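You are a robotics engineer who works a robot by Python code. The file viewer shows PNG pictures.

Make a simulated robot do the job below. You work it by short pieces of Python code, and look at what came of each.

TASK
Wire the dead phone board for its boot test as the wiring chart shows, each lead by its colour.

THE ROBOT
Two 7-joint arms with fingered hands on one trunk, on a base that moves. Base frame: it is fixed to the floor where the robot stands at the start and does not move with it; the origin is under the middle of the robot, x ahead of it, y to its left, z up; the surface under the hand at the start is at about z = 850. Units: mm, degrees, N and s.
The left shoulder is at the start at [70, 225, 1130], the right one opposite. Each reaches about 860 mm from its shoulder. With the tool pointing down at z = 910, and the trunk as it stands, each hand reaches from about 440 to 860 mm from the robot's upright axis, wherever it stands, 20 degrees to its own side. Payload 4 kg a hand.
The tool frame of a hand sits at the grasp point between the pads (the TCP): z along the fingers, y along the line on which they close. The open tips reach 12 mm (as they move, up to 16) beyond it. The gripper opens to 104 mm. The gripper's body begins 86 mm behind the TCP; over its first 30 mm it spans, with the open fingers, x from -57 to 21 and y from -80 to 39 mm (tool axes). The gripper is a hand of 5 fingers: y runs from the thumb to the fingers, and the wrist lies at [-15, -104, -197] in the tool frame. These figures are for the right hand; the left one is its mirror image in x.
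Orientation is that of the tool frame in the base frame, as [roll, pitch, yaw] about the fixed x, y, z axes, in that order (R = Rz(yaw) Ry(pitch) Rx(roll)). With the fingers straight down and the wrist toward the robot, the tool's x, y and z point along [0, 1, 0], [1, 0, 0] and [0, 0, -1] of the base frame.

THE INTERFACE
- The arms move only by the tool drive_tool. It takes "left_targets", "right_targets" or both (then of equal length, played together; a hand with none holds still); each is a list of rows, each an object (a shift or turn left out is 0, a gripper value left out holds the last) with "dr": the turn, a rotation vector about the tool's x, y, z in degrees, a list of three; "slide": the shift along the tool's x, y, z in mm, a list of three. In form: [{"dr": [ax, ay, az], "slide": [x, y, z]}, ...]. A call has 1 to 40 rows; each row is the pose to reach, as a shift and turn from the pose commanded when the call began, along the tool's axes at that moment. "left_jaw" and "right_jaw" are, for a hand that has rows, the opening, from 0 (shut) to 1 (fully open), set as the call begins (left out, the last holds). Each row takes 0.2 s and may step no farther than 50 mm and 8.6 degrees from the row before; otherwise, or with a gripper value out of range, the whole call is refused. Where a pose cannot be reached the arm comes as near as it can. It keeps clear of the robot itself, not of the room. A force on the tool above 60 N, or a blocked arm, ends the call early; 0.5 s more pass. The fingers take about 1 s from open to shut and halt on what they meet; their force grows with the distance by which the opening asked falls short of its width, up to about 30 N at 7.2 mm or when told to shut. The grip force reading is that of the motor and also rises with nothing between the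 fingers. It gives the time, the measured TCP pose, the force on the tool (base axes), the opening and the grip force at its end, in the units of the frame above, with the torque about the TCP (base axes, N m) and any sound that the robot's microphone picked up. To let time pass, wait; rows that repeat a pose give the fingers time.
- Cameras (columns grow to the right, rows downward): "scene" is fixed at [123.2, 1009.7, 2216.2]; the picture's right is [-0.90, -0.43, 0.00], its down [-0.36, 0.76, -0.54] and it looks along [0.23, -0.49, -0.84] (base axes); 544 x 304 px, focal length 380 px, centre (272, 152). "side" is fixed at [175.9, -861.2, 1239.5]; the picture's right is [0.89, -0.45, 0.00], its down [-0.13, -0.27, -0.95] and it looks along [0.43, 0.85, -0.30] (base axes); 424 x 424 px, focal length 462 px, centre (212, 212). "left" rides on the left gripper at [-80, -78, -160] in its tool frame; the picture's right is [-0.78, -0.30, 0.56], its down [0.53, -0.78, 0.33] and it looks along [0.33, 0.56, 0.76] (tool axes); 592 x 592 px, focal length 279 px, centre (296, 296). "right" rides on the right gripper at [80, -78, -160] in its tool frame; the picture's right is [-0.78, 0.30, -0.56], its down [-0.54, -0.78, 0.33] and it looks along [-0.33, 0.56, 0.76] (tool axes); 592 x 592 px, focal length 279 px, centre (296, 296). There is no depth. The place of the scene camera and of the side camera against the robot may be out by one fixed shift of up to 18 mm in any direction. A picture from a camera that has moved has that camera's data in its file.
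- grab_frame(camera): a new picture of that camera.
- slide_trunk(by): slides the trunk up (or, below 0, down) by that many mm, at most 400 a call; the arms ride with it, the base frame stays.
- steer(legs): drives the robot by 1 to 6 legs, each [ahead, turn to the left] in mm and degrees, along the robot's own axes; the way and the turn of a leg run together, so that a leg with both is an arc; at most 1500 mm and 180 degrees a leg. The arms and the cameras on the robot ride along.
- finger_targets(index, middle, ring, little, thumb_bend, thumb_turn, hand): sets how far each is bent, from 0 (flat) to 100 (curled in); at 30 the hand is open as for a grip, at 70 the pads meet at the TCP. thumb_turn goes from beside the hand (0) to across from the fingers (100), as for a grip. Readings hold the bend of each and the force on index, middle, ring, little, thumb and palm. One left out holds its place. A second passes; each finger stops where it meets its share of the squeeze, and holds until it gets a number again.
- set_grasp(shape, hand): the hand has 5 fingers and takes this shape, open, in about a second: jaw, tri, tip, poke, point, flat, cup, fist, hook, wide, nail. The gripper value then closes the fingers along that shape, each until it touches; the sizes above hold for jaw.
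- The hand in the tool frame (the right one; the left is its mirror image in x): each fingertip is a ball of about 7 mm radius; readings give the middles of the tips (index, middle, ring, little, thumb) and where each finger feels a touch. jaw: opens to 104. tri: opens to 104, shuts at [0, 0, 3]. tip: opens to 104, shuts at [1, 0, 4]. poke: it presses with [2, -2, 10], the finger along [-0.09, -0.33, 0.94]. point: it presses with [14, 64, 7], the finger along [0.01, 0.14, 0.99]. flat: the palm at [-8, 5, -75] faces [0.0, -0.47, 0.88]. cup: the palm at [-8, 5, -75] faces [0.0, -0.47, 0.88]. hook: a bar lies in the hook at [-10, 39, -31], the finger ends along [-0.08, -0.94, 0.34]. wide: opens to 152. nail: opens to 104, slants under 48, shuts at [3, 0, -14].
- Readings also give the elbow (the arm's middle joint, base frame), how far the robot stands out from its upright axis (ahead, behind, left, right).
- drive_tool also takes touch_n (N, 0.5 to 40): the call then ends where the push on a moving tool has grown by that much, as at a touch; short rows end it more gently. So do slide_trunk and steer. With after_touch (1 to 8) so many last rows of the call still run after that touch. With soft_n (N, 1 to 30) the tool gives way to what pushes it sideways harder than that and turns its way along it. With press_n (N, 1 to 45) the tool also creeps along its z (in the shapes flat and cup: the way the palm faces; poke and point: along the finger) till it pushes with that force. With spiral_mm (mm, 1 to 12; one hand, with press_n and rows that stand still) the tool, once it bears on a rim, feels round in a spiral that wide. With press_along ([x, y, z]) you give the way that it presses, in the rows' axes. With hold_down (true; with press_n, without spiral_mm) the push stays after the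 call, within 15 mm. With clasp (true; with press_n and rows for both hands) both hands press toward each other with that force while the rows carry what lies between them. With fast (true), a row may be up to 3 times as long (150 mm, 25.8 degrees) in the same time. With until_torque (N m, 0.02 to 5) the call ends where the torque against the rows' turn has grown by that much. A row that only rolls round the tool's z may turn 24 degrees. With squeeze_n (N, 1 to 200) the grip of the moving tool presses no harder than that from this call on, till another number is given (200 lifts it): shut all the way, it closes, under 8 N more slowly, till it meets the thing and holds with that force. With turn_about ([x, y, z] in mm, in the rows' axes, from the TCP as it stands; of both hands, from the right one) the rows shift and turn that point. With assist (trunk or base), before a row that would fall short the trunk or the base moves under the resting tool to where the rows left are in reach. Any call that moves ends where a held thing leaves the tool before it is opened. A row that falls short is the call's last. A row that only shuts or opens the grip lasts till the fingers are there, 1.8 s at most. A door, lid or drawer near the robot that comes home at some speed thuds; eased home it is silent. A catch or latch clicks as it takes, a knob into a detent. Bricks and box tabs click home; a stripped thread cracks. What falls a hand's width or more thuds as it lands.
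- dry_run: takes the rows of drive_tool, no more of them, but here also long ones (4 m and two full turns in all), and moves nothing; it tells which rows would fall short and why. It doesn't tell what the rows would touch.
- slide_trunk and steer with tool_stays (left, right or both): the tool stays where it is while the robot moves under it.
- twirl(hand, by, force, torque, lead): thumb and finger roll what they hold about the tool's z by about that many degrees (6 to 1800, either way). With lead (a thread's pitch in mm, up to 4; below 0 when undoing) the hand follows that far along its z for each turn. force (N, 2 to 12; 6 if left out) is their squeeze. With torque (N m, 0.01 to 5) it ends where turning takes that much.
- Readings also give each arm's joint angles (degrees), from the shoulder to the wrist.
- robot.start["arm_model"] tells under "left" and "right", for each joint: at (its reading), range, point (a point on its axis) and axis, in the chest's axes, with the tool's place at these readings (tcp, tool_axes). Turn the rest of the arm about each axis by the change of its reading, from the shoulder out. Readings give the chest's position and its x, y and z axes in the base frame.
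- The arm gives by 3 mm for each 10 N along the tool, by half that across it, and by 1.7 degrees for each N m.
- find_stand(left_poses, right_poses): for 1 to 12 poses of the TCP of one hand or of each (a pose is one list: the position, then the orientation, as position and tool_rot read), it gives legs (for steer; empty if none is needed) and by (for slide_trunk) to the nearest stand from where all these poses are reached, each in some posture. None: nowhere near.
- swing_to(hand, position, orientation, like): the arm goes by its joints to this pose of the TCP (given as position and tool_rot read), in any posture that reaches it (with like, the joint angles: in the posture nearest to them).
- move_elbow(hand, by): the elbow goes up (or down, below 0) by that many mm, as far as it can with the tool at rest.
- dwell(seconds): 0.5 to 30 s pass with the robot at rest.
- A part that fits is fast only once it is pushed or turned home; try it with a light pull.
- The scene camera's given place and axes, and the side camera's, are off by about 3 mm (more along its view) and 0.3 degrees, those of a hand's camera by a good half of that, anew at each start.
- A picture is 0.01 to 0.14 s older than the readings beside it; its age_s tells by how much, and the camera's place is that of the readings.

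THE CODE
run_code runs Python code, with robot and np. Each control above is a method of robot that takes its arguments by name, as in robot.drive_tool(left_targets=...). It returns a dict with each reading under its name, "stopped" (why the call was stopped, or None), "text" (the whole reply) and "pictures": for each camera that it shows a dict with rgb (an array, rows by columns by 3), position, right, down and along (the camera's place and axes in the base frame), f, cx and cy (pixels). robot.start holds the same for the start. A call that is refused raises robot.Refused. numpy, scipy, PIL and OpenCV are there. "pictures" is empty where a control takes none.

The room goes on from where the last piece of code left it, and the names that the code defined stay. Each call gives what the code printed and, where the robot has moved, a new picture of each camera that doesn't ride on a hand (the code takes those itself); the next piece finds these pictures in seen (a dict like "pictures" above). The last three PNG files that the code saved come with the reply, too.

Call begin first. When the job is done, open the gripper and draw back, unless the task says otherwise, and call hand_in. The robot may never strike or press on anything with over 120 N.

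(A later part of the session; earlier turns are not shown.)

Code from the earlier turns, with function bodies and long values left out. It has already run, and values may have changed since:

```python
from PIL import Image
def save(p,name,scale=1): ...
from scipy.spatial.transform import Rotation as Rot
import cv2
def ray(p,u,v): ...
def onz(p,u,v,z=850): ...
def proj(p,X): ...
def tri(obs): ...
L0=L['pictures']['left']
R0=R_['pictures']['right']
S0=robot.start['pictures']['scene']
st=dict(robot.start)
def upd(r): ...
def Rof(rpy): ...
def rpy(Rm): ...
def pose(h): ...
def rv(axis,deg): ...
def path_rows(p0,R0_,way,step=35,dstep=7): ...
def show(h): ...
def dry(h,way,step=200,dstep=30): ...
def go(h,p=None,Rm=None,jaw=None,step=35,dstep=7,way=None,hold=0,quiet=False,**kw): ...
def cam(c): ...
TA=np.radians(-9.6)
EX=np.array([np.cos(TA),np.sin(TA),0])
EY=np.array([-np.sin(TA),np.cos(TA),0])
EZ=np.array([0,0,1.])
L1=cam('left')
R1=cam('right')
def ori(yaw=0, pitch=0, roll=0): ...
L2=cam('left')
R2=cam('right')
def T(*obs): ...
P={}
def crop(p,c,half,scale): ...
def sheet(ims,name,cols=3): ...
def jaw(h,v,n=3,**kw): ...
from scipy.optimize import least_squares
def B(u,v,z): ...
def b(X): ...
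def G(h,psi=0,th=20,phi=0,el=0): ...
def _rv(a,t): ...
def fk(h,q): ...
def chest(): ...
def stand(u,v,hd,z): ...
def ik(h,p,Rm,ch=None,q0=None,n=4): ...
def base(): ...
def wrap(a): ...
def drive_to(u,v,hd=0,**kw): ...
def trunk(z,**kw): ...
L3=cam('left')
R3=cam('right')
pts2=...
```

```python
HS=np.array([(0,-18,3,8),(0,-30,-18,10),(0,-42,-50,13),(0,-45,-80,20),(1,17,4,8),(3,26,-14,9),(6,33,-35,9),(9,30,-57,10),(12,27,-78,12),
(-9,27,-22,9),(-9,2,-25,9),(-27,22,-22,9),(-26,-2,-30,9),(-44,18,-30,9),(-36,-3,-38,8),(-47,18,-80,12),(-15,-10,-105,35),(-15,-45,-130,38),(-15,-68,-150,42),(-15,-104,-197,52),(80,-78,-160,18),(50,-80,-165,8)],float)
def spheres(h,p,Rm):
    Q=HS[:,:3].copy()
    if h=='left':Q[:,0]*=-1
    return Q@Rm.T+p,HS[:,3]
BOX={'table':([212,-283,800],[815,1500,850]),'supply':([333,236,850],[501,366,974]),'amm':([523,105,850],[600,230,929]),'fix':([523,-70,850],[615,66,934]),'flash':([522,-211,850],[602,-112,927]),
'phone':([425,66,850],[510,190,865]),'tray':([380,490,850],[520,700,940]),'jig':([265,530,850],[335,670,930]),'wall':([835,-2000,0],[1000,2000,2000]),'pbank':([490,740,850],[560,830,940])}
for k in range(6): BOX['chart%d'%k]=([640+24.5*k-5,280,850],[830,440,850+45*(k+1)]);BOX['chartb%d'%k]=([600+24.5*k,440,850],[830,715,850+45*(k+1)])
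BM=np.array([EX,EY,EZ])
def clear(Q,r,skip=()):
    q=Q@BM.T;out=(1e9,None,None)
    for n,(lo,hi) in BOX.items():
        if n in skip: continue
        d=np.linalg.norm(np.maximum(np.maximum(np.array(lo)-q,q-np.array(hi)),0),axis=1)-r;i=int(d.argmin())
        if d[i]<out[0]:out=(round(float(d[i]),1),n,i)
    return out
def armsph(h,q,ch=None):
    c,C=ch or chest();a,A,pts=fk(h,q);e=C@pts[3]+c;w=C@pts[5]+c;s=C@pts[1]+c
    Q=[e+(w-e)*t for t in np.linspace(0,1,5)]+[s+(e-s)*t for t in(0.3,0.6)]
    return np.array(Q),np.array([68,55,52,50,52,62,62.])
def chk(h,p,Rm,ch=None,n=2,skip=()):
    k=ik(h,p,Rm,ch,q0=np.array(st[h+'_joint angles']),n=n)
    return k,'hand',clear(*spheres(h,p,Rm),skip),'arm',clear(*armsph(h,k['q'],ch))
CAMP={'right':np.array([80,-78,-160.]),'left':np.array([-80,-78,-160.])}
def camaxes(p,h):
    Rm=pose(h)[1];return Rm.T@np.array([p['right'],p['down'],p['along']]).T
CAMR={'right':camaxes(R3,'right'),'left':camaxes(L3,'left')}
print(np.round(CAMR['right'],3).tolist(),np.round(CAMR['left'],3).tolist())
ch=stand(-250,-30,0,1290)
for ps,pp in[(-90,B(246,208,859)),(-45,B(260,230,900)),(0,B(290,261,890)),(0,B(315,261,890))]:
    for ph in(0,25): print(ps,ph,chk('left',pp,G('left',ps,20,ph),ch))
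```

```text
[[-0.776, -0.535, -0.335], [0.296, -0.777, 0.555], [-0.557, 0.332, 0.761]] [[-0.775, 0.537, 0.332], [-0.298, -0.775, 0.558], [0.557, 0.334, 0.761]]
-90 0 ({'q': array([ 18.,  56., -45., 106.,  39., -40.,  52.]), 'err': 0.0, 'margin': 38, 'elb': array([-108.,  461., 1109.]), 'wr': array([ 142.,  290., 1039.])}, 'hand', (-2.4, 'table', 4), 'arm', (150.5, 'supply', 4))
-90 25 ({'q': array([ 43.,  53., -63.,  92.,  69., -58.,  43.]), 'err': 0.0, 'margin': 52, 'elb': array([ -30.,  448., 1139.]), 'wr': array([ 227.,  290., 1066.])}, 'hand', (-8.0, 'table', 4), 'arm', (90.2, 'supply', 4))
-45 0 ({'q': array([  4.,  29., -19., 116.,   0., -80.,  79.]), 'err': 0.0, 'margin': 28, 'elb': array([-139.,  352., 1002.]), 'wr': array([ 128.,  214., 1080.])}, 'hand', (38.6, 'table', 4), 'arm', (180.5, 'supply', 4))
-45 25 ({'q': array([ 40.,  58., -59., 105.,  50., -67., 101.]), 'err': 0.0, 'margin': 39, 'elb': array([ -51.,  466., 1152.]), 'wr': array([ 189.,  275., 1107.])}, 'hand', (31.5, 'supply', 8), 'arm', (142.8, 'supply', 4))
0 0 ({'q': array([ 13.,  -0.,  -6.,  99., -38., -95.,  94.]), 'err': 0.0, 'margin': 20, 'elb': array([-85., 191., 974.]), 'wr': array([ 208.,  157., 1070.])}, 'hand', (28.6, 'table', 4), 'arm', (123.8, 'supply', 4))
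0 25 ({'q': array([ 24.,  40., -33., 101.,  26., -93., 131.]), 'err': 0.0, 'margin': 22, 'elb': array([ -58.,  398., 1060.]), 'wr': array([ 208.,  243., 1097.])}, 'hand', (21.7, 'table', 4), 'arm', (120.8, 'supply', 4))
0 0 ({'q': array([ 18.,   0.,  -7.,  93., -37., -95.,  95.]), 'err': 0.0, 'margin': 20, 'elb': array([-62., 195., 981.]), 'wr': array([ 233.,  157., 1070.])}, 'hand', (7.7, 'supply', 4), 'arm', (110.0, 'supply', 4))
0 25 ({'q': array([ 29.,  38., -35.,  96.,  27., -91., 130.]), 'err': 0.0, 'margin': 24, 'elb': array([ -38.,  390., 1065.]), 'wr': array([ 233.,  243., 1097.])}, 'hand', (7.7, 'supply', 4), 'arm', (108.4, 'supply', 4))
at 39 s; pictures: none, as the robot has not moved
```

```python
drive_to(-250,-30,0)
print(dry('left',[(B(246,208,930),G('left',-90,20,0))]))
go('left',B(246,208,930),G('left',-90,20,0),jaw=0.3)
from PIL import ImageDraw
def virt(p,X,mm=0.12,size=700,up=EZ,ticks=True):
    o=np.array(p['position'],float);a=np.array(X,float)-o;dist=np.linalg.norm(a);a/=dist
    r=np.cross(a,up);r/=np.linalg.norm(r);d=np.cross(a,r);f=dist/mm;c=(size-1)/2
    K=np.array([[p['f'],0,p['cx']-0.5],[0,p['f'],p['cy']-0.5],[0,0,1]])
    Hm=K@np.array([p['right'],p['down'],p['along']])@np.array([r,d,a]).T@np.linalg.inv(np.array([[f,0,c],[0,f,c],[0,0,1]]))
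    rgb=cv2.warpPerspective(p['rgb'],Hm,(size,size),flags=cv2.INTER_CUBIC|cv2.WARP_INVERSE_MAP)
    return dict(rgb=rgb,position=o,right=r,down=d,along=a,f=f,cx=c,cy=c)
def vim(v,marks=(),gamma=1,lines=()):
    im=Image.fromarray((255*(v['rgb']/255.)**gamma).astype(np.uint8));D=ImageDraw.Draw(im)
    for X in marks:
        x,y=proj(v,X)
        for s in(-1,1): D.line([x+4*s,y,x+12*s,y],fill=(0,255,0));D.line([x,y+4*s,x,y+12*s],fill=(0,255,0))
    for l in lines: D.line([tuple(proj(v,X)) for X in l],fill=(0,255,255))
    return im
L4=cam('left');save(L4,'l.png',2)
```

```text
legs [[0.0, 70.21502372417535], [-383.22284094960156, 0.0], [0.0, -70.3583531951075]] base [-248.   -29.7    0.5 1287.3] None
every row is in reach
left fingertips at the last pose, as now bent (base frame): [[300.0, 159.0, 926.0], [277.0, 189.0, 971.0], [277.0, 207.0, 973.0], [279.0, 220.0, 976.0], [255.0, 167.0, 927.0]]
left pos [277.6, 162.9, 931.2] rot [-179.9, 20.2, 80.5] F [0.0, -0.5, -0.1] gap 30.0 grip 0.0 ff [0.0, 0.0, 0.0, 0.0, 0.0, 0.0] q [4.3, 30.5, -4.3, 114.5, 39.2, -72.0, 23.6] elb [-79.4, 379.0, 1004.4] t 49.6 stop None
   err [ 0.4 -1.2  1.2] 0.2
at 50 s; pictures: scene, side, l.png
```

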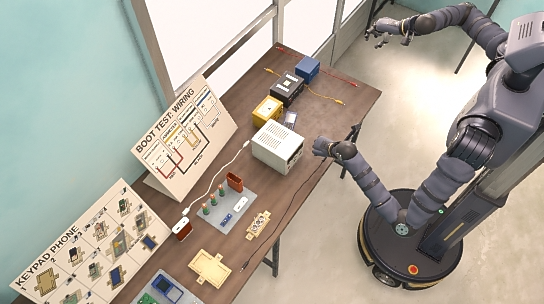

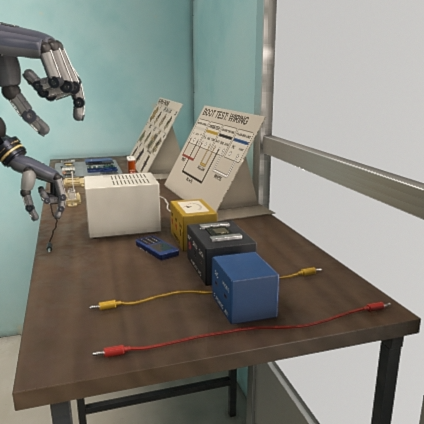

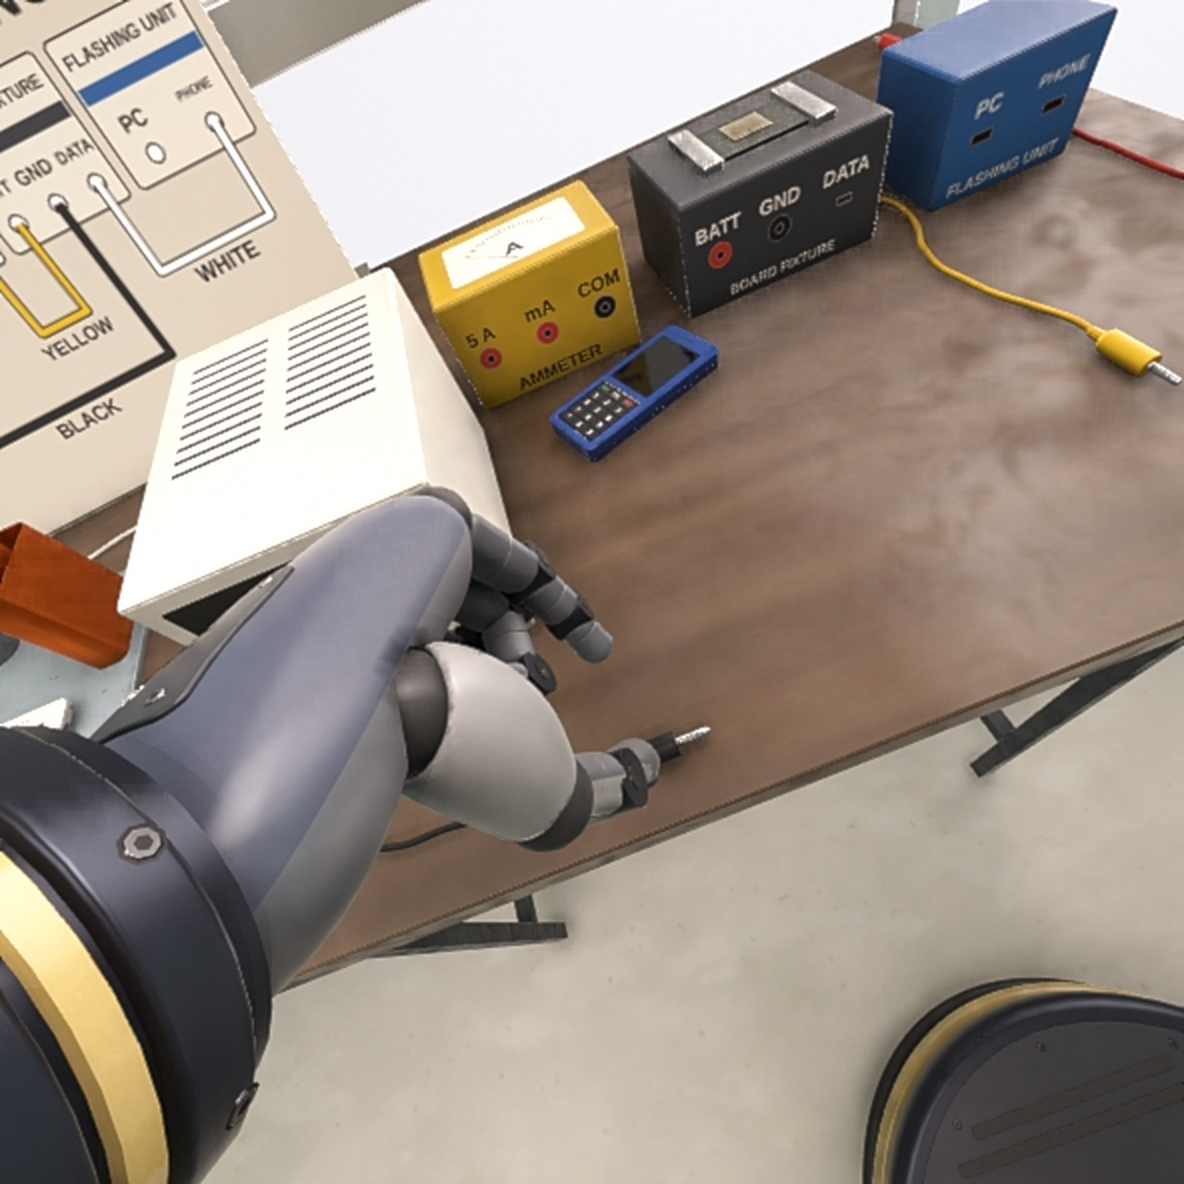

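```python
def other(h): return 'left' if h=='right' else 'right'
def obs_search(h,X,dirn,avoid=(),ch=None,N=6000,dmin=150,dmax=300,top=12,seed=0,mincl=30,spread=0.15):
    rs=np.random.RandomState(seed);dirn=np.array(dirn,float);dirn/=np.linalg.norm(dirn);s=1 if h=='right' else -1
    av=[spheres(other(h),*a) for a in avoid]
    for a in avoid:
        k=ik(other(h),*a,ch,q0=np.array(st[other(h)+'_joint angles']),n=1);av.append(armsph(other(h),k['q'],ch))
    if av: AQ=np.vstack([a[0] for a in av]);AR=np.concatenate([a[1] for a in av])
    c=[]
    hd=base()[2] if ch is None else np.degrees(np.arctan2(ch[1][1,0],ch[1][0,0])-TA)
    for i in range(N):
        dd=dirn+rs.randn(3)*spread;dd/=np.linalg.norm(dd);dist=rs.uniform(dmin,dmax);C=X+dd*dist
        Rm=ori(hd+s*rs.uniform(-30,110),rs.uniform(-10,70),rs.uniform(-50,50));p=C-Rm@CAMP[h]
        t=CAMR[h].T@Rm.T@(X-C)
        if t[2]<=0: continue
        px,py=279*t[0]/t[2]*s,279*t[1]/t[2]
        if not(-210<px<-75 and -190<py<210): continue
        Q,r=spheres(h,p,Rm);cl=clear(Q,r)[0]
        if av: cl=min(cl,(np.linalg.norm(Q[:,None]-AQ[None],axis=2)-r[:,None]-AR[None]).min()-10)
        if cl<mincl: continue
        c.append((dist+200*np.linalg.norm(dd-dirn)-0.3*min(cl,60),p,Rm,cl,C,(px,py)))
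    c.sort(key=lambda x:x[0]);out=[]
    for sc,p,Rm,cl,C,pp in c[:top]:
        k=ik(h,p,Rm,ch,q0=np.array(st[h+'_joint angles']),n=1)
        if k['err']>1: continue
        ac=clear(*armsph(h,k['q'],ch))[0]
        if ac<25: continue
        out.append((sc+3*max(0,25-k['margin']),p,Rm,k,cl,ac,C,pp))
    out.sort(key=lambda x:x[0])
    for o in out[:3]: print(round(o[0]),'tcp',b(o[1]),'rpy',np.array(rpy(o[2])),o[3],'cl',round(o[4]),o[5],'cam',b(o[6]),np.array(o[7]))
    return [(o[1],o[2]) for o in out]
av=[(B(246,208,859),G('left',-90,20,0)),(B(260,230,900),G('left',-45,20,10)),(B(290,261,890),G('left',0,20,25)),(B(315,261,890),G('left',0,20,25))]
oo=obs_search('right',B(310,250,885),B(-0.35,-1,0.25),av)
```

```text
209 tcp [417.8 137.3 916.8] rpy [130.9  32.5 128.4] {'q': array([ 52.,   2., -86.,  52., -92., -20., 120.]), 'err': 0.1, 'margin': 25, 'elb': array([  86., -242., 1086.]), 'wr': array([262., -15., 967.])} cl 31 63.7 cam [234.3  71.  912.5] [-165.4 -173.9]
211 tcp [400.3 181.9 956.5] rpy [122.7  31.9 131.6] {'q': array([  58.,   -1.,  -97.,   50., -101.,  -28.,  137.]), 'err': 0.1, 'margin': 22, 'elb': array([ 102., -224., 1112.]), 'wr': array([263.,   7., 980.])} cl 32 73.9 cam [228.   93.6 931.9] [-208.1  -68.1]
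215 tcp [409.6 124.  953.7] rpy [129.3  35.9 132.1] {'q': array([ 55.,   8., -86.,  62., -93., -17., 117.]), 'err': 0.1, 'margin': 31, 'elb': array([  94., -279., 1099.]), 'wr': array([263., -39., 998.])} cl 69 98.9 cam [232.5  43.2 940.1] [-200.8 -151.7]
at 50 s; pictures: none, as the robot has not moved
```

```python
p,Rm=oo[2]
way=[(p+[-30,-40,80],Rm),(p,Rm)]
print(dry('right',way))
go('right',way=way)
R5=cam('right');save(R5,'r.png',2)
```

```text
every row is in reach
right fingertips at the last pose, as now bent (base frame): [[430.0, 71.0, 966.0], [389.0, 33.0, 981.0], [390.0, 19.0, 993.0], [390.0, 10.0, 1002.0], [422.0, 35.0, 937.0]]
right pos [421.8, 53.1, 953.3] rot [129.5, 35.7, 132.5] F [-0.3, -0.3, -0.6] gap 29.0 grip 0.0 ff [0.0, 0.0, 0.1, 0.0, 0.0, 0.0] q [37.5, 2.0, -52.5, 62.8, -50.3, 6.5, 44.4] elb [-9.3, -250.2, 1030.6] t 53.0 stop None
   err [-2.8 -0.9 -0.4] 0.4
at 53 s; pictures: scene, side, r.png
```

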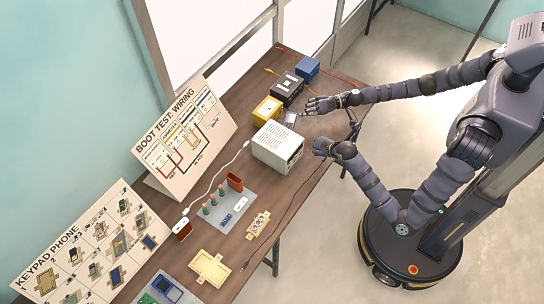

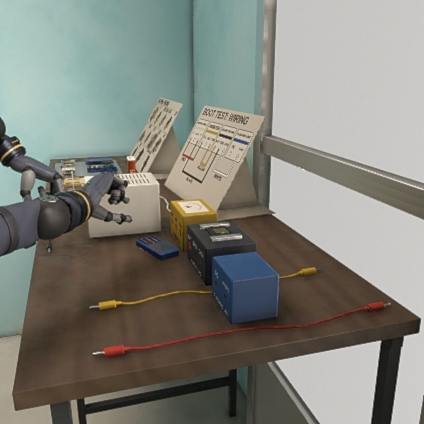

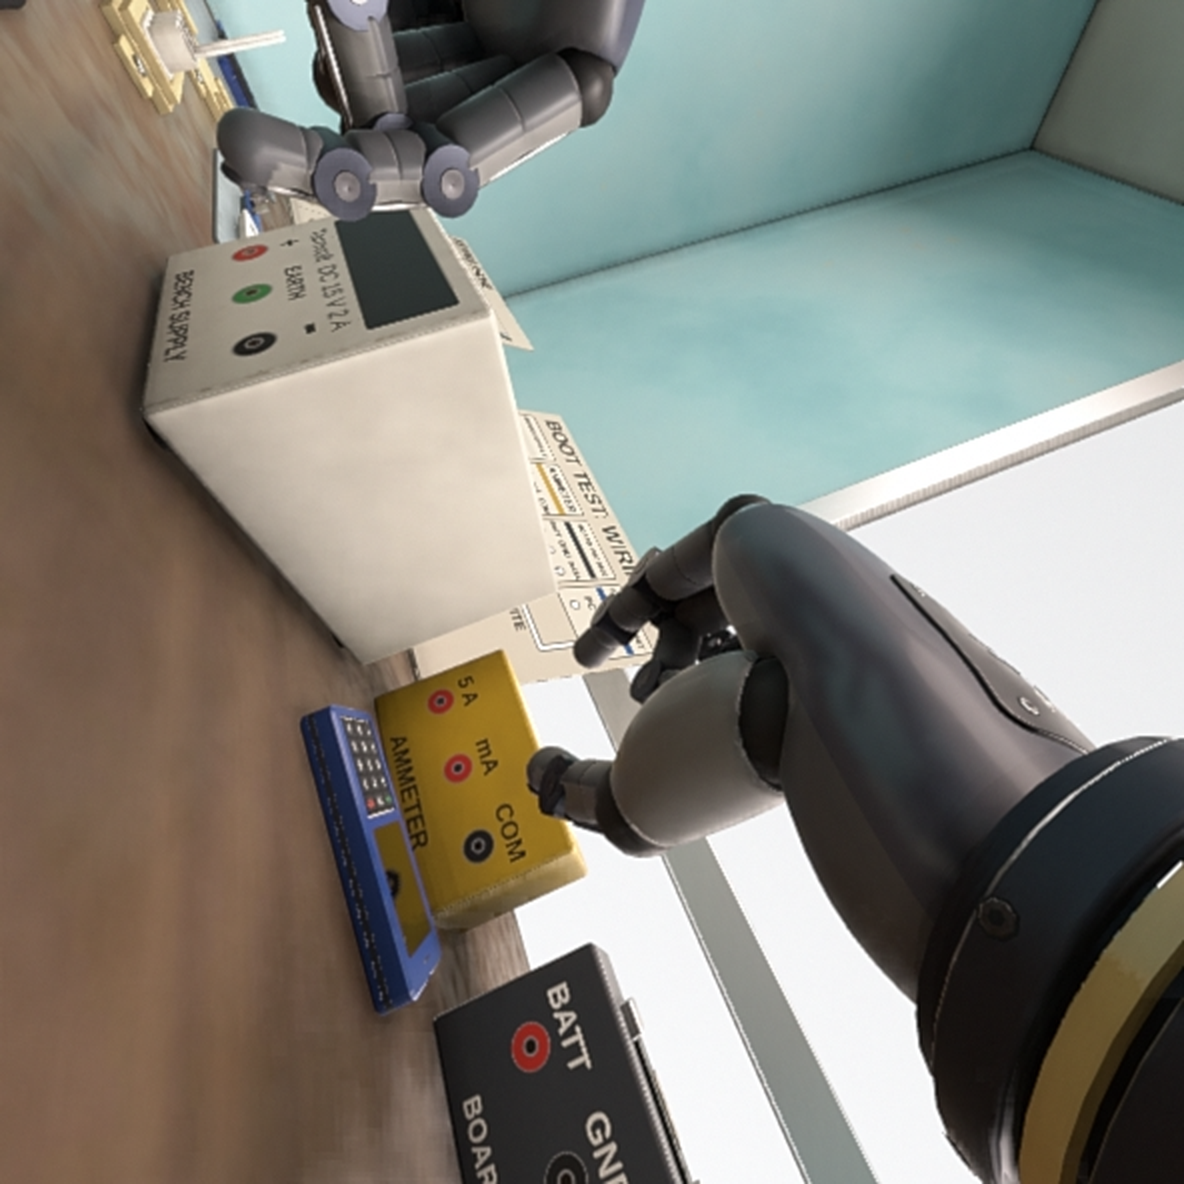

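```python
from scipy.ndimage import map_coordinates, gaussian_filter
from scipy.optimize import minimize
def projN(p,X):
    d=X-np.array(p['position']);z=d@np.array(p['along'])
    return np.stack([p['cx']+p['f']*(d@np.array(p['right']))/z,p['cy']+p['f']*(d@np.array(p['down']))/z],-1)
def samp(p,X,order=1):
    uv=projN(p,X)-0.5
    return np.stack([map_coordinates(p['rgb'][...,c].astype(float),[uv[...,1],uv[...,0]],order=order,mode='nearest') for c in range(3)],-1)
def face(p,X,half=14,mm=0.15):
    g=np.arange(-half,half+1e-6,mm);a,c=np.meshgrid(g,g)
    return np.clip(samp(p,X-a[...,None]*EY-c[...,None]*EZ,3),0,255).astype(np.uint8)
def center(p,X,rad=9,rng=4):
    g=np.arange(-rad,rad+.01,0.5);a,c=np.meshgrid(g,g);m=(a*a+c*c<=rad*rad);O=a[m][:,None]*EY+c[m][:,None]*EZ
    def cost(d):
        v=samp(p,X+d[0]*EY+d[1]*EZ+O);v=v-v.mean(0);return ((v-v[::-1])**2).sum()/(v**2).sum()
    G_=[(x,y) for x in np.arange(-rng,rng+.1,1) for y in np.arange(-rng,rng+.1,1)];d0=min(G_,key=cost)
    r=minimize(cost,d0,method='Nelder-Mead',options=dict(xatol=0.01,fatol=1e-4,initial_simplex=np.array([d0,np.add(d0,[.5,0]),np.add(d0,[0,.5])])))
    return X+r.x[0]*EY+r.x[1]*EZ,r.fun
SK={'plus':B(333,345,890),'earth':B(333,303,890),'minus':B(333,261,890),'5A':B(523,210,889),'mA':B(523,167.5,889),'COM':B(523,125,889),'BATT':B(523,42.5,889),'GND':B(523,0,889),'DATA':B(523,-44,889),'PC':B(523,-138,889),'PHONE':B(523,-186,889)}
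VIEWS=[('left',L1,['plus','earth','minus','5A','mA','COM','BATT','GND']),('right',R1,['5A','mA','COM','BATT','GND','PC','PHONE']),('left',L2,['earth','minus','mA','COM','BATT','GND','DATA','PC','PHONE']),
('right',R2,['5A','mA','COM','BATT','GND','DATA','PC']),('right',R3,['5A','mA','COM','BATT','PC']),('left',L4,['5A','mA','COM','BATT','GND','DATA','PC','PHONE']),('right',R5,['plus','earth','minus','5A','mA','COM','BATT'])]
OBS=[];ims=[]
def addobs(i,ims=None,pc=None):
    h,p,names=VIEWS[i]
    for n in names:
        q=pc or p
        X,c=center(q,SK[n]);OBS.append((i,n,proj(q,X),c))
        if ims is not None:
            im=Image.fromarray(face(q,X));D=ImageDraw.Draw(im);D.line([93,85,93,101],fill='white');D.line([85,93,101,93],fill='white');D.text((2,2),'%d %s %.2f'%(i,n,c),fill='cyan');ims.append(im)
for i in range(len(VIEWS)): addobs(i,ims)
sheet(ims,'a.png',9)
```

```text
at 53 s; pictures: a.png
```

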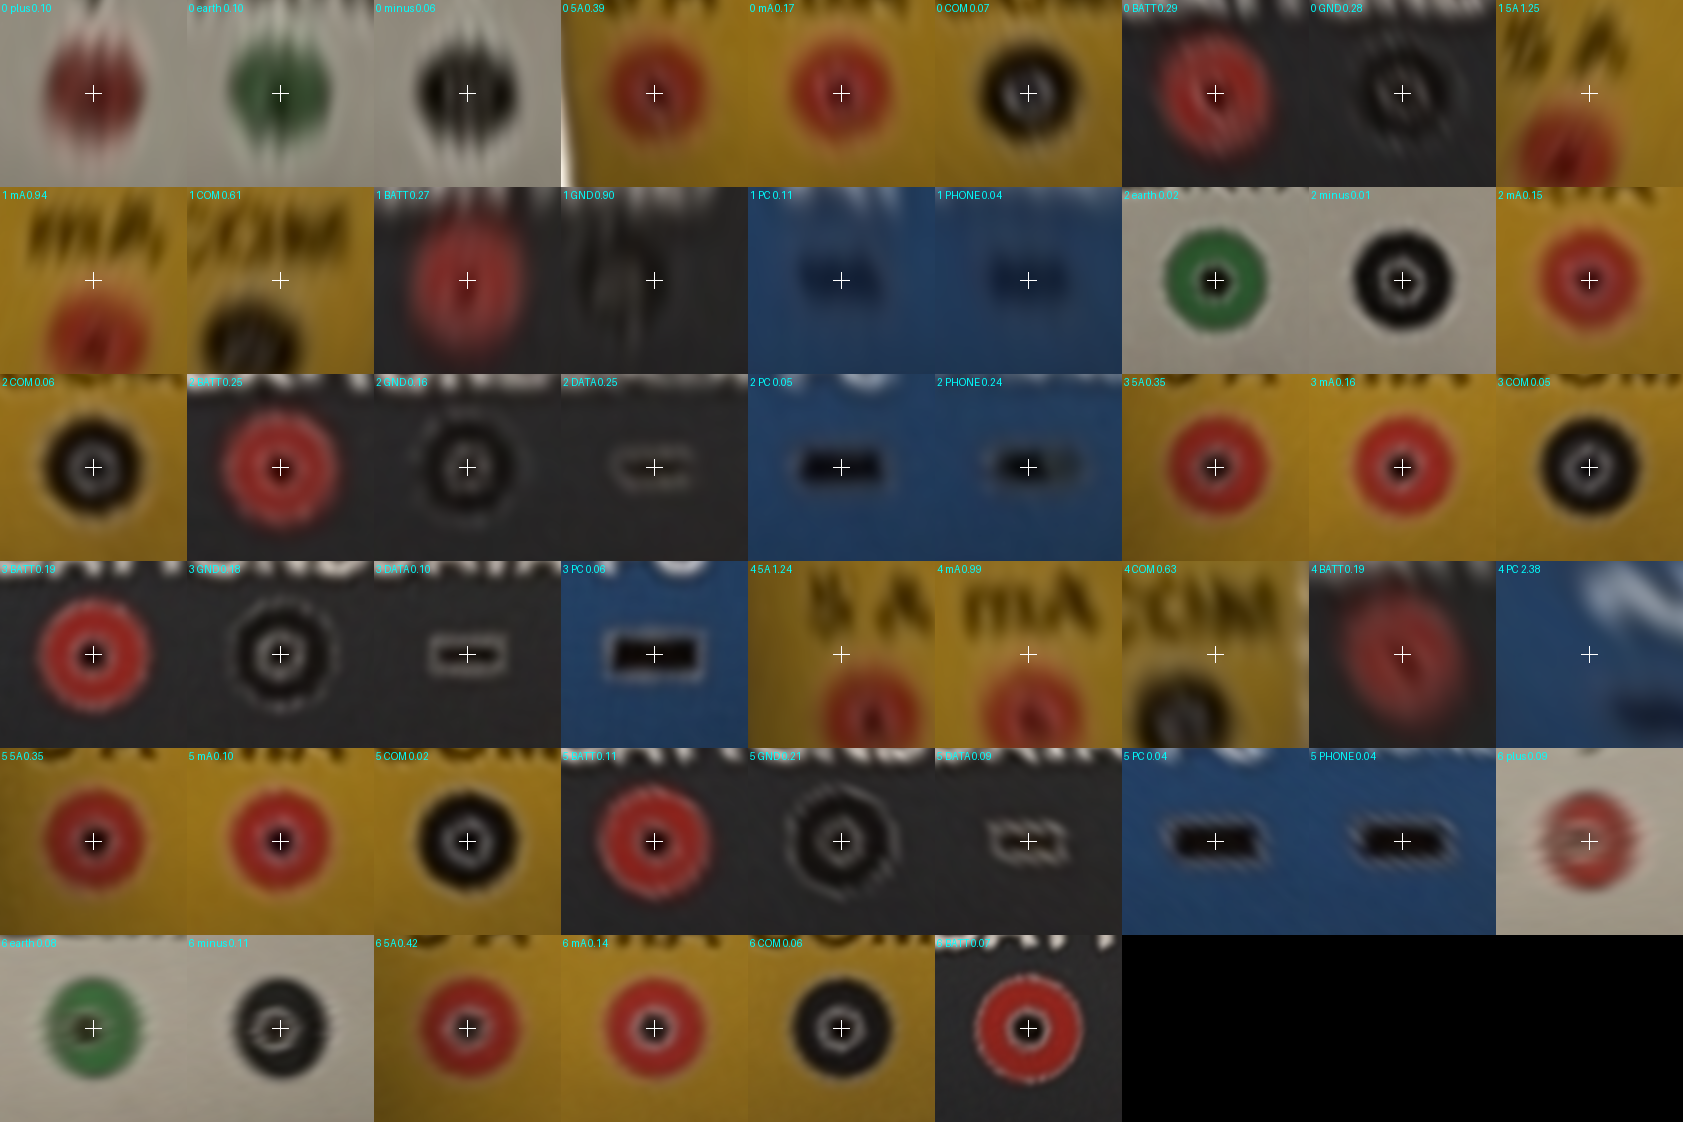

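```python
new=[]
for i,n,uv,c in OBS:
    if c>0.5:
        p=VIEWS[i][1];X,c=center(p,SK[n]-6*EZ,rng=5);uv=proj(p,X)
        print(i,n,c,b(X-SK[n]))
    if c<0.45 and not(i==2 and n=='PHONE'): new.append((i,n,uv,c))
OBS=new
def adj(p,d):
    A=np.array([p['right'],p['down'],p['along']]).T;A2=A@Rot.from_rotvec(np.radians(d[3:6])).as_matrix()
    q=dict(p);q['position']=np.array(p['position'])+A@d[:3];q['right'],q['down'],q['along']=A2.T;return q
GROUPS={'sup':['plus','earth','minus'],'amm':['5A','mA','COM'],'fix':['BATT','GND','DATA'],'fl':['PC','PHONE']}
names=list(SK)
def bundle():
    global CAL,SK,VD
    nv=len(VIEWS)
    def unpack(x):
        cal={'left':x[:6],'right':x[6:12]};S={n:x[12+3*k:15+3*k] for k,n in enumerate(names)};return cal,S,x[12+3*len(names):].reshape(nv,6)
    def f(x):
        cal,S,vd=unpack(x);pc=[adj(adj(p,cal[h]),vd[i]) for i,(h,p,_) in enumerate(VIEWS)]
        r=[(proj(pc[i],S[n])-uv)/0.15 for i,n,uv,c in OBS]
        r+=[cal[h]/[1.7,1.7,2.5,.2,.2,.2] for h in cal]+[(vd/[.5,.5,.5,.13,.13,.13]).ravel()]
        for g in GROUPS.values():
            r.append(np.array([(S[n][2]-S[g[0]][2])/0.05 for n in g[1:]]))
            if len(g)==3: 
                dd=b(S[g[0]]+S[g[2]]-2*S[g[1]]); r.append(np.array([dd[0]/0.1]))
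        return np.concatenate(r)
    x0=np.r_[np.zeros(12),np.concatenate([SK[n] for n in names]),np.zeros(6*nv)]
    r=least_squares(f,x0,loss='soft_l1',f_scale=1.5);CAL,SK,VD=unpack(r.x)
    print('rms px',np.sqrt(np.mean(r.fun[:2*len(OBS)]**2))*0.15)
    for h in CAL: print(h,np.round(CAL[h],2).tolist())
    for n in names: print(n,b(SK[n]))
    print(np.round(VD,2).tolist())
bundle()
```

```text
1 5A 0.3162233576615517 [-0.   2.1 -6.9]
1 mA 0.1504702226400868 [ 0.   1.4 -6.6]
1 COM 0.07544403633607488 [-0.   1.5 -6.2]
1 GND 0.9036569658230026 [-0.  -4.8 -5.6]
4 5A 0.4158727383039016 [ 0.  -1.7 -7.7]
4 mA 0.15933507101366176 [ 0.  -2.3 -7.7]
4 COM 0.07516044103828415 [ 0.  -2.2 -7.2]
4 PC 0.06826512191370739 [-0.  -7.2 -7.1]
rms px 0.03506605816118489
left [-0.86, 0.42, 2.22, 0.09, -0.03, 0.16]
right [-0.33, -1.56, 2.19, 0.2, 0.0, 0.18]
plus [334.1 346.  893.3]
earth [333.2 303.9 893.3]
minus [332.4 262.2 893.3]
5A [524.2 210.5 888.5]
mA [524.3 168.3 888.5]
COM [524.4 126.4 888.5]
BATT [524.5  43.6 888.7]
GND [524.4   1.7 888.7]
DATA [524.2 -43.2 888.7]
PC [ 524.2 -137.   888.7]
PHONE [ 524.3 -184.8  888.7]
[[-0.28, 0.16, -0.26, 0.07, -0.01, -0.04], [-0.23, -0.16, 0.38, 0.04, 0.01, 0.01], [0.17, -0.32, 0.18, 0.08, -0.02, 0.06], [0.08, 0.25, -0.37, -0.04, -0.11, 0.0], [0.03, -0.17, -0.03, 0.06, 0.04, 0.02], [0.03, 0.18, 0.15, -0.13, 0.01, 0.04], [0.09, -0.03, 0.1, 0.02, 0.05, 0.03]]
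at 53 s; pictures: none, as the robot has not moved
```

```python
def VC(i): h,p,_=VIEWS[i];return adj(adj(p,CAL[h]),VD[i])
def cc(h,names=(),verbose=True):
    p=adj(cam(h),CAL[h])
    if names:
        ob=[]
        for n in names:
            uv=proj(p,SK[n])
            if not(8<uv[0]<584 and 8<uv[1]<584): continue
            X,c=center(p,SK[n],rng=3)
            if c<0.45: ob.append((n,proj(p,X)))
            if verbose: print('  ',h,n,round(c,2),b(X-SK[n]),end=';')
        if ob:
            f=lambda d:np.concatenate([(proj(adj(p,d),SK[n])-uv)/0.12 for n,uv in ob]+[d/[.5,.5,.5,.13,.13,.13]])
            d=least_squares(f,np.zeros(6),loss='soft_l1',f_scale=1.5).x;p=adj(p,d)
            if verbose: print(' fix',np.round(d,2).tolist())
    return p
def grid(im,step=50):
    D=ImageDraw.Draw(im)
    for k in range(0,im.width,step):
        D.line([k,0,k,6],fill='cyan');D.line([0,k,6,k],fill='cyan')
        if k%100==0: D.text((k+2,7),str(k),fill='cyan');D.text((8,k+1),str(k),fill='cyan')
    return im
X=B(246,198,856)
vs=[virt(VC(i),X,0.1,760) for i in(2,5,0)]+[virt(VC(3),B(335,-101,856),0.1,760)]
sheet([grid(vim(v,gamma=0.7)) for v in vs],'a.png',2)
```

```text
at 53 s; pictures: a.png
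```

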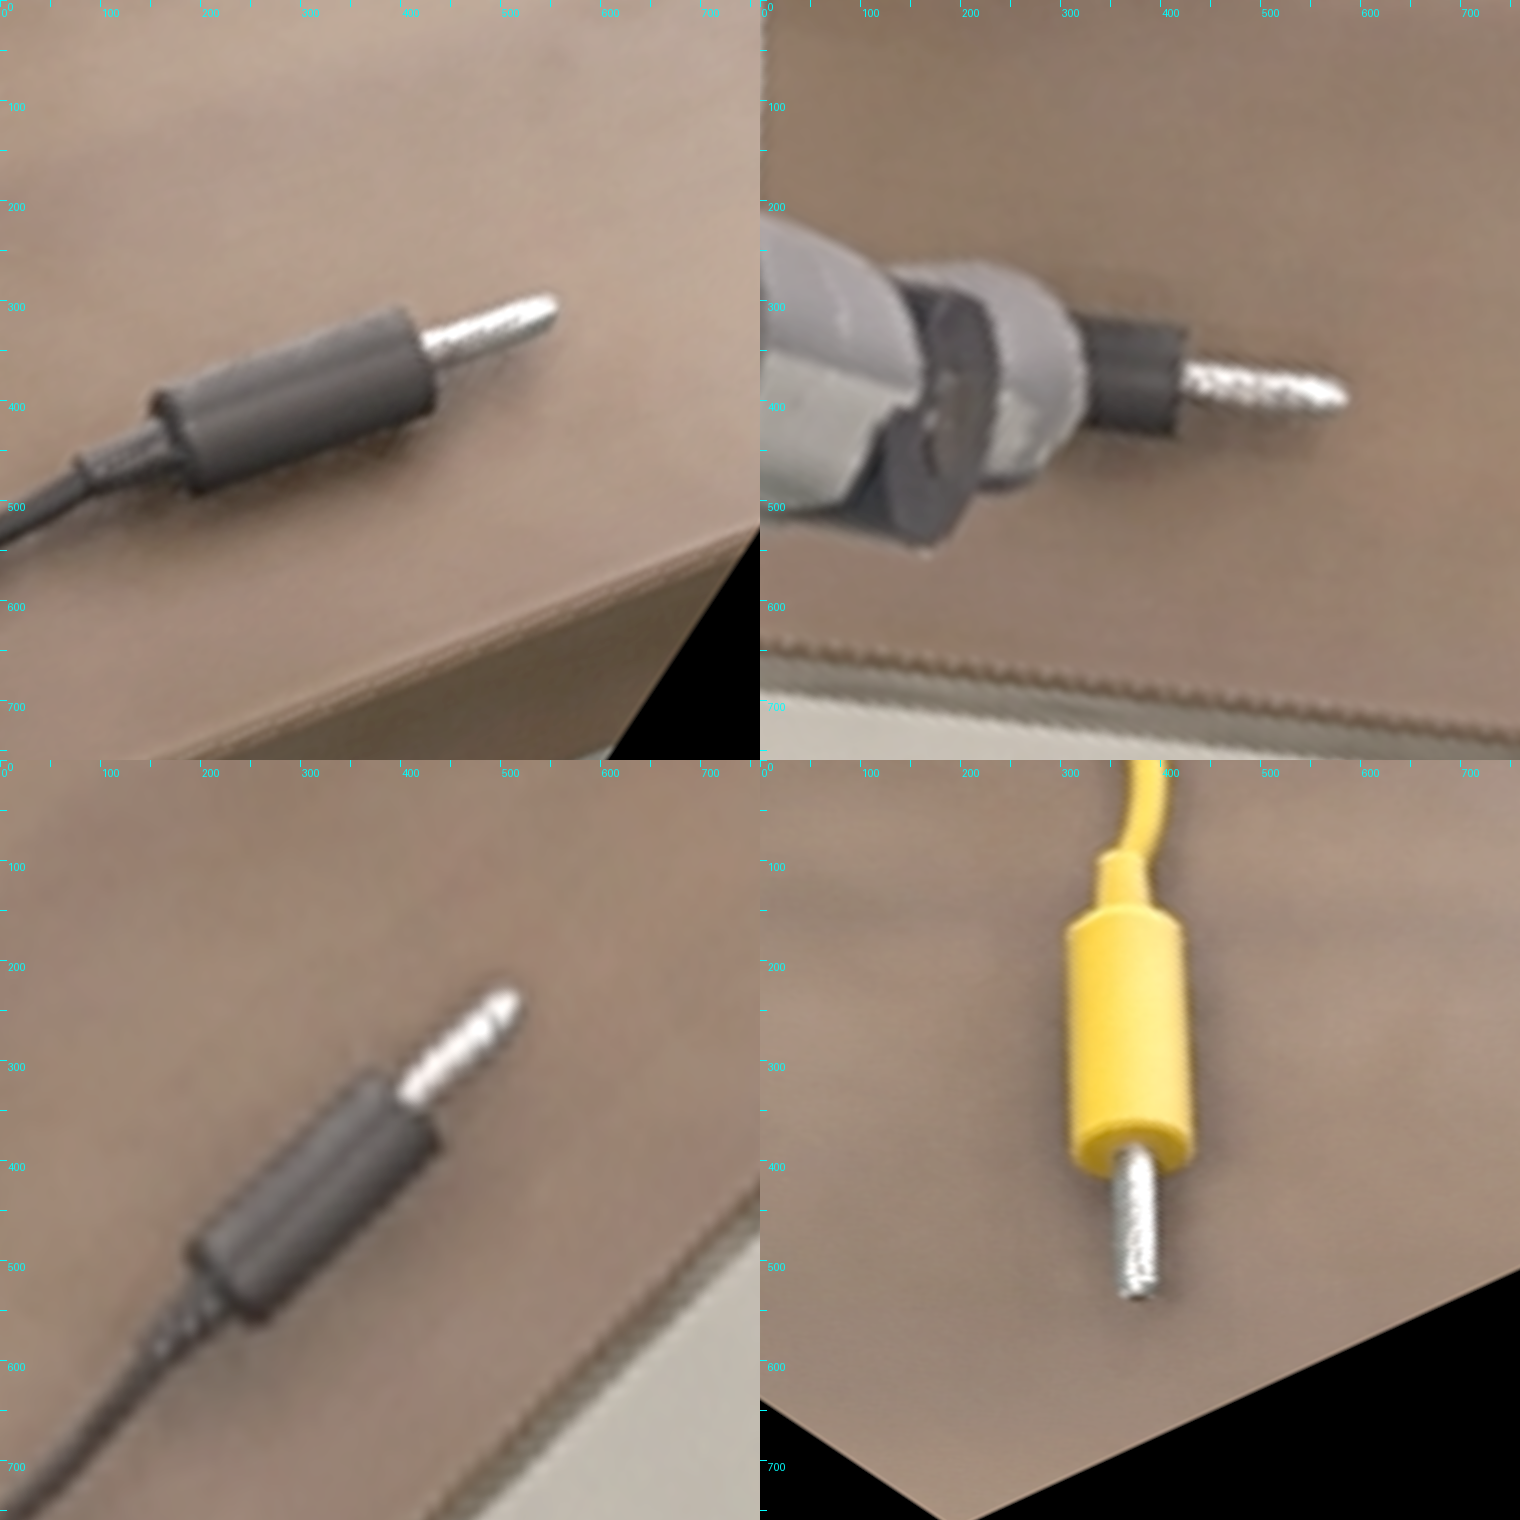

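```python
tip,e=tri([(vs[0],557,305),(vs[1],588,397),(vs[2],516,229)]);print(b(tip),e)
fr,e=tri([(vs[0],415,357),(vs[1],420,379),(vs[2],407,346)]);print(b(fr),e)
bk,e=tri([(vs[0],177,443),(vs[2],226,526)]);print(b(bk),e)
sr,e=tri([(vs[0],85,477),(vs[2],150,598)]);print(b(sr),e)
print(np.linalg.norm(tip-fr),np.linalg.norm(fr-bk),np.linalg.norm(bk-sr))
for uv in[(377,536),(372,393),(365,173),(362,100)]: print(b(onz(vs[3],*uv,856)))
```

```text
[247.  177.3 856.3] [[1.7, 0.9], [-0.8, -3.2], [1.0, 1.2]]
[246.2 193.9 857.2] [[0.4, -0.2], [0.5, -0.3], [-0.4, 0.8]]
[246.2 219.7 857. ] [[1.6, -0.4], [-1.4, 0.9]]
[246.4 229.7 856.7] [[-2.1, 0.5], [1.7, -1.2]]
16.70982009523856 25.76239849925238 10.008461655553276
[ 317.5 -101.1  856. ]
[ 333.4 -100.3  856. ]
[360.3 -99.  856. ]
[369.9 -98.4 856. ]
at 53 s; pictures: none, as the robot has not moved
```

```python
TIPC=np.array([0,0,3.8])
def tcp_for(X,Rm): return np.array(X,float)-Rm@TIPC
def rel(h,d,n=1,hold=0,quiet=False,**kw):
    p0,R0_=pose(h);d=R0_.T@np.array(d,float)
    rows=[{'slide':(d*(i+1)/n).tolist()} for i in range(n)];rows+=[rows[-1]]*hold
    r=upd(robot.drive_tool(**{h+'_targets':rows},**kw))
    if not quiet: brief(h)
    return r
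def brief(h): print(h,'pos',b(st[h+'_position']),'F',b(st[h+'_wrist_force']),'M',np.round(np.array(st[h+'_moment']),2).tolist(),'gap',st[h+'_finger_gap'],'grip',st[h+'_grip_force'],'ff',st[h+'_finger forces'],'t',st['t'],'stop',st.get('stopped'))
Rg=G('left',-89.5,20,0)
go('left',tcp_for(B(246.2,209.7,875),Rg),Rg,jaw=0.25)
print(st['left_fingertips'])
pa=cc('left')
sheet([grid(vim(virt(pa,B(246,205,860),0.12,760),gamma=0.7,marks=[B(246.2,209.7,856.7),B(247,177.3,856.5)]))],'a.png')
```

```text
left pos [278.3, 165.2, 878.9] rot [-179.9, 20.0, 80.9] F [-0.6, 0.5, -0.3] gap 26.2 grip 0.0 ff [0.1, 0.1, 0.0, 0.0, 0.0, 0.0] q [1.0, 28.6, -5.6, 108.8, 37.4, -64.1, 20.1] elb [-96.7, 371.9, 996.9] t 54.5 stop None
   err [ 0.4 -1.8  0.3] 0.1
[[0.4, 20.2, 4.1], [8.8, -3.5, -47.5], [24.3, -6.2, -55.5], [36.9, -8.2, -61.8], [-0.3, -21.1, 2.7]]
at 55 s; pictures: scene, side, a.png
```

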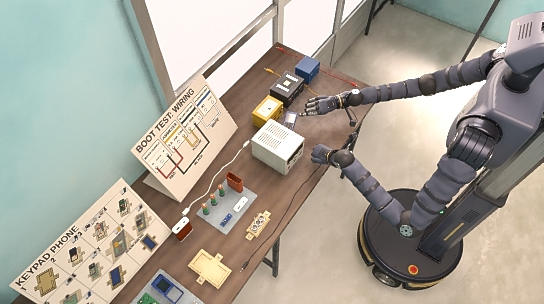

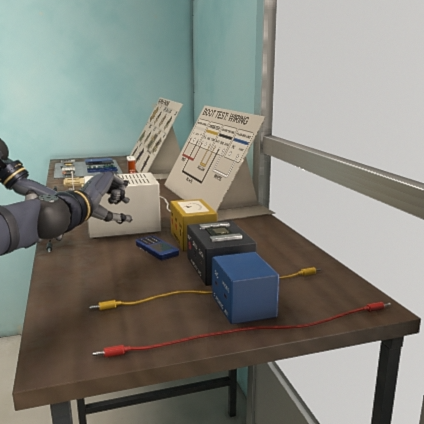

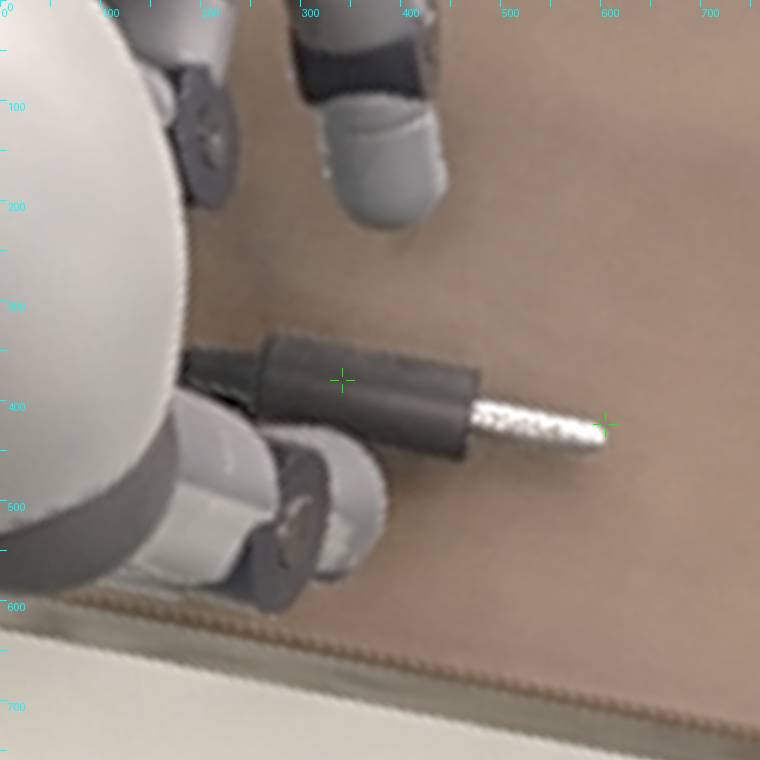

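```python
v=virt(pa,B(246,205,860),0.12,760)
t=onz(v,605,436,856.7);f_=onz(v,468,414,856.7);k_=onz(v,263,378,856.7);print(b(t),b(f_),b(k_))
tgt=f_+(k_-f_)/np.linalg.norm(k_-f_)*16
p0,R0_=pose('left');d=tcp_for(tgt,R0_)-p0;d[2]=-8;print(b(d))
rel('left',d,2,hold=1)
rel('left',[0,0,-14],14,touch_n=2)
print(st['text'][:600])
```

```text
[245.5 177.2 856.7] [245.  193.9 856.7] [244.7 219.2 856.7]
[-2.1  1.9 -8. ]
left pos [244.6 211.2 870.4] F [ 0.5 -0.1 -0.8] M [-0.01, 0.0, -0.01] gap 26.2 grip 0.1 ff [0.1, 0.0, 0.0, 0.0, 0.1, 0.0] t 55.3 stop None
left pos [244.8 213.  861.6] F [-0.3  0.4 -0.6] M [-0.02, 0.05, 0.0] gap 26.0 grip 0.0 ff [0.0, 0.0, 0.0, 0.0, 0.6, 0.0] t 57.8 stop stopped in row 10 (left hand): the force on the tool changed by as much as was asked; the commanded pose now lies on the row's line, as far along as the tool got
t: 57.8
left_position: [276.9, 169.2, 861.6]
left_tool_rot: [-179.8, 20.0, 81.0]
left_wrist_force: [-0.2, 0.4, -0.6]
left_moment: [-0.02, 0.05, 0.0]
left_finger_gap: 26.0
left_grip_force: 0.0
left_shape: tip
left_bend: [60.0, 93.0, 95.0, 96.0, 60.0, 100.0]
left_finger forces: [0.0, 0.0, 0.0, 0.0, 0.6, 0.0]
left_fingertips: [[0.4, 20.2, 4.1], [8.8, -3.5, -47.5], [24.3, -6.2, -55.5], [36.9, -8.2, -61.8], [-0.3, -21.1, 2.7]]
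left_touch: [-, -, -, -, [6.0, -23.0, 11.6]]
left_joint angles: [0.1, 28.4, -5.9, 106.8, 37.4, -61.6, 18.7]
left_elbow: [-99.5, 372.8, 995.0]
right_position: [423.0, 53.5, 95
at 58 s; pictures: scene, side
```

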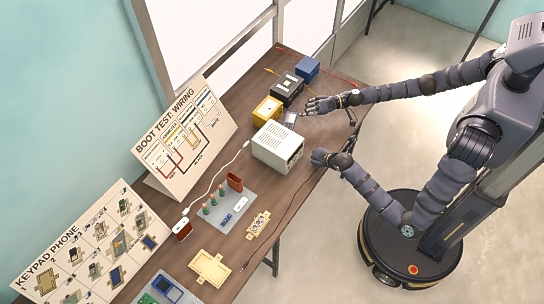

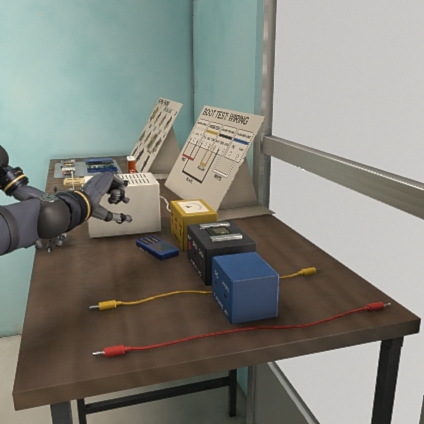

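```python
jaw('left',0.0,1,squeeze_n=12);jaw('left',0.0,3);brief('left');print(st['left_fingertips'],st.get('left_touch'))
pa=cc('left')
rel('left',[0,0,30],6,hold=1);print(st['left_fingertips'],st.get('left_touch'))
pb=cc('left')
sheet([grid(vim(virt(pa,B(246,205,860),0.12,760),gamma=0.7)),grid(vim(virt(pb,B(246,205,890),0.12,760),gamma=0.7))],'a.png')
```

```text
left pos [244.9 212.9 861.5] F [-0.3  0.8  0.4] M [-0.01, -0.01, -0.01] gap 8.6 grip 12.0 ff [10.0, 0.0, 0.0, 0.0, 10.0, 0.0] t 60.5 stop None
[[-1.3, 8.7, 2.7], [8.4, -2.3, -60.1], [24.9, -4.7, -65.3], [36.5, -5.7, -70.5], [0.0, -10.5, 1.9]] [[-0.3, 6.2, 5.3], None, None, None, [-0.3, -4.7, 3.8]]
left pos [245.7 211.5 892.3] F [ 0.1 -0.3  0.4] M [0.02, 0.06, 0.0] gap 8.6 grip 11.6 ff [9.5, 0.0, 0.1, 0.0, 9.6, 0.0] t 62.2 stop None
[[-1.3, 8.7, 2.7], [8.4, -2.3, -60.1], [24.7, -4.3, -66.0], [36.5, -5.7, -70.5], [0.0, -10.5, 1.9]] [[0.4, 4.8, 5.5], None, None, None, [-0.6, -5.3, 3.4]]
at 62 s; pictures: scene, side, a.png
```

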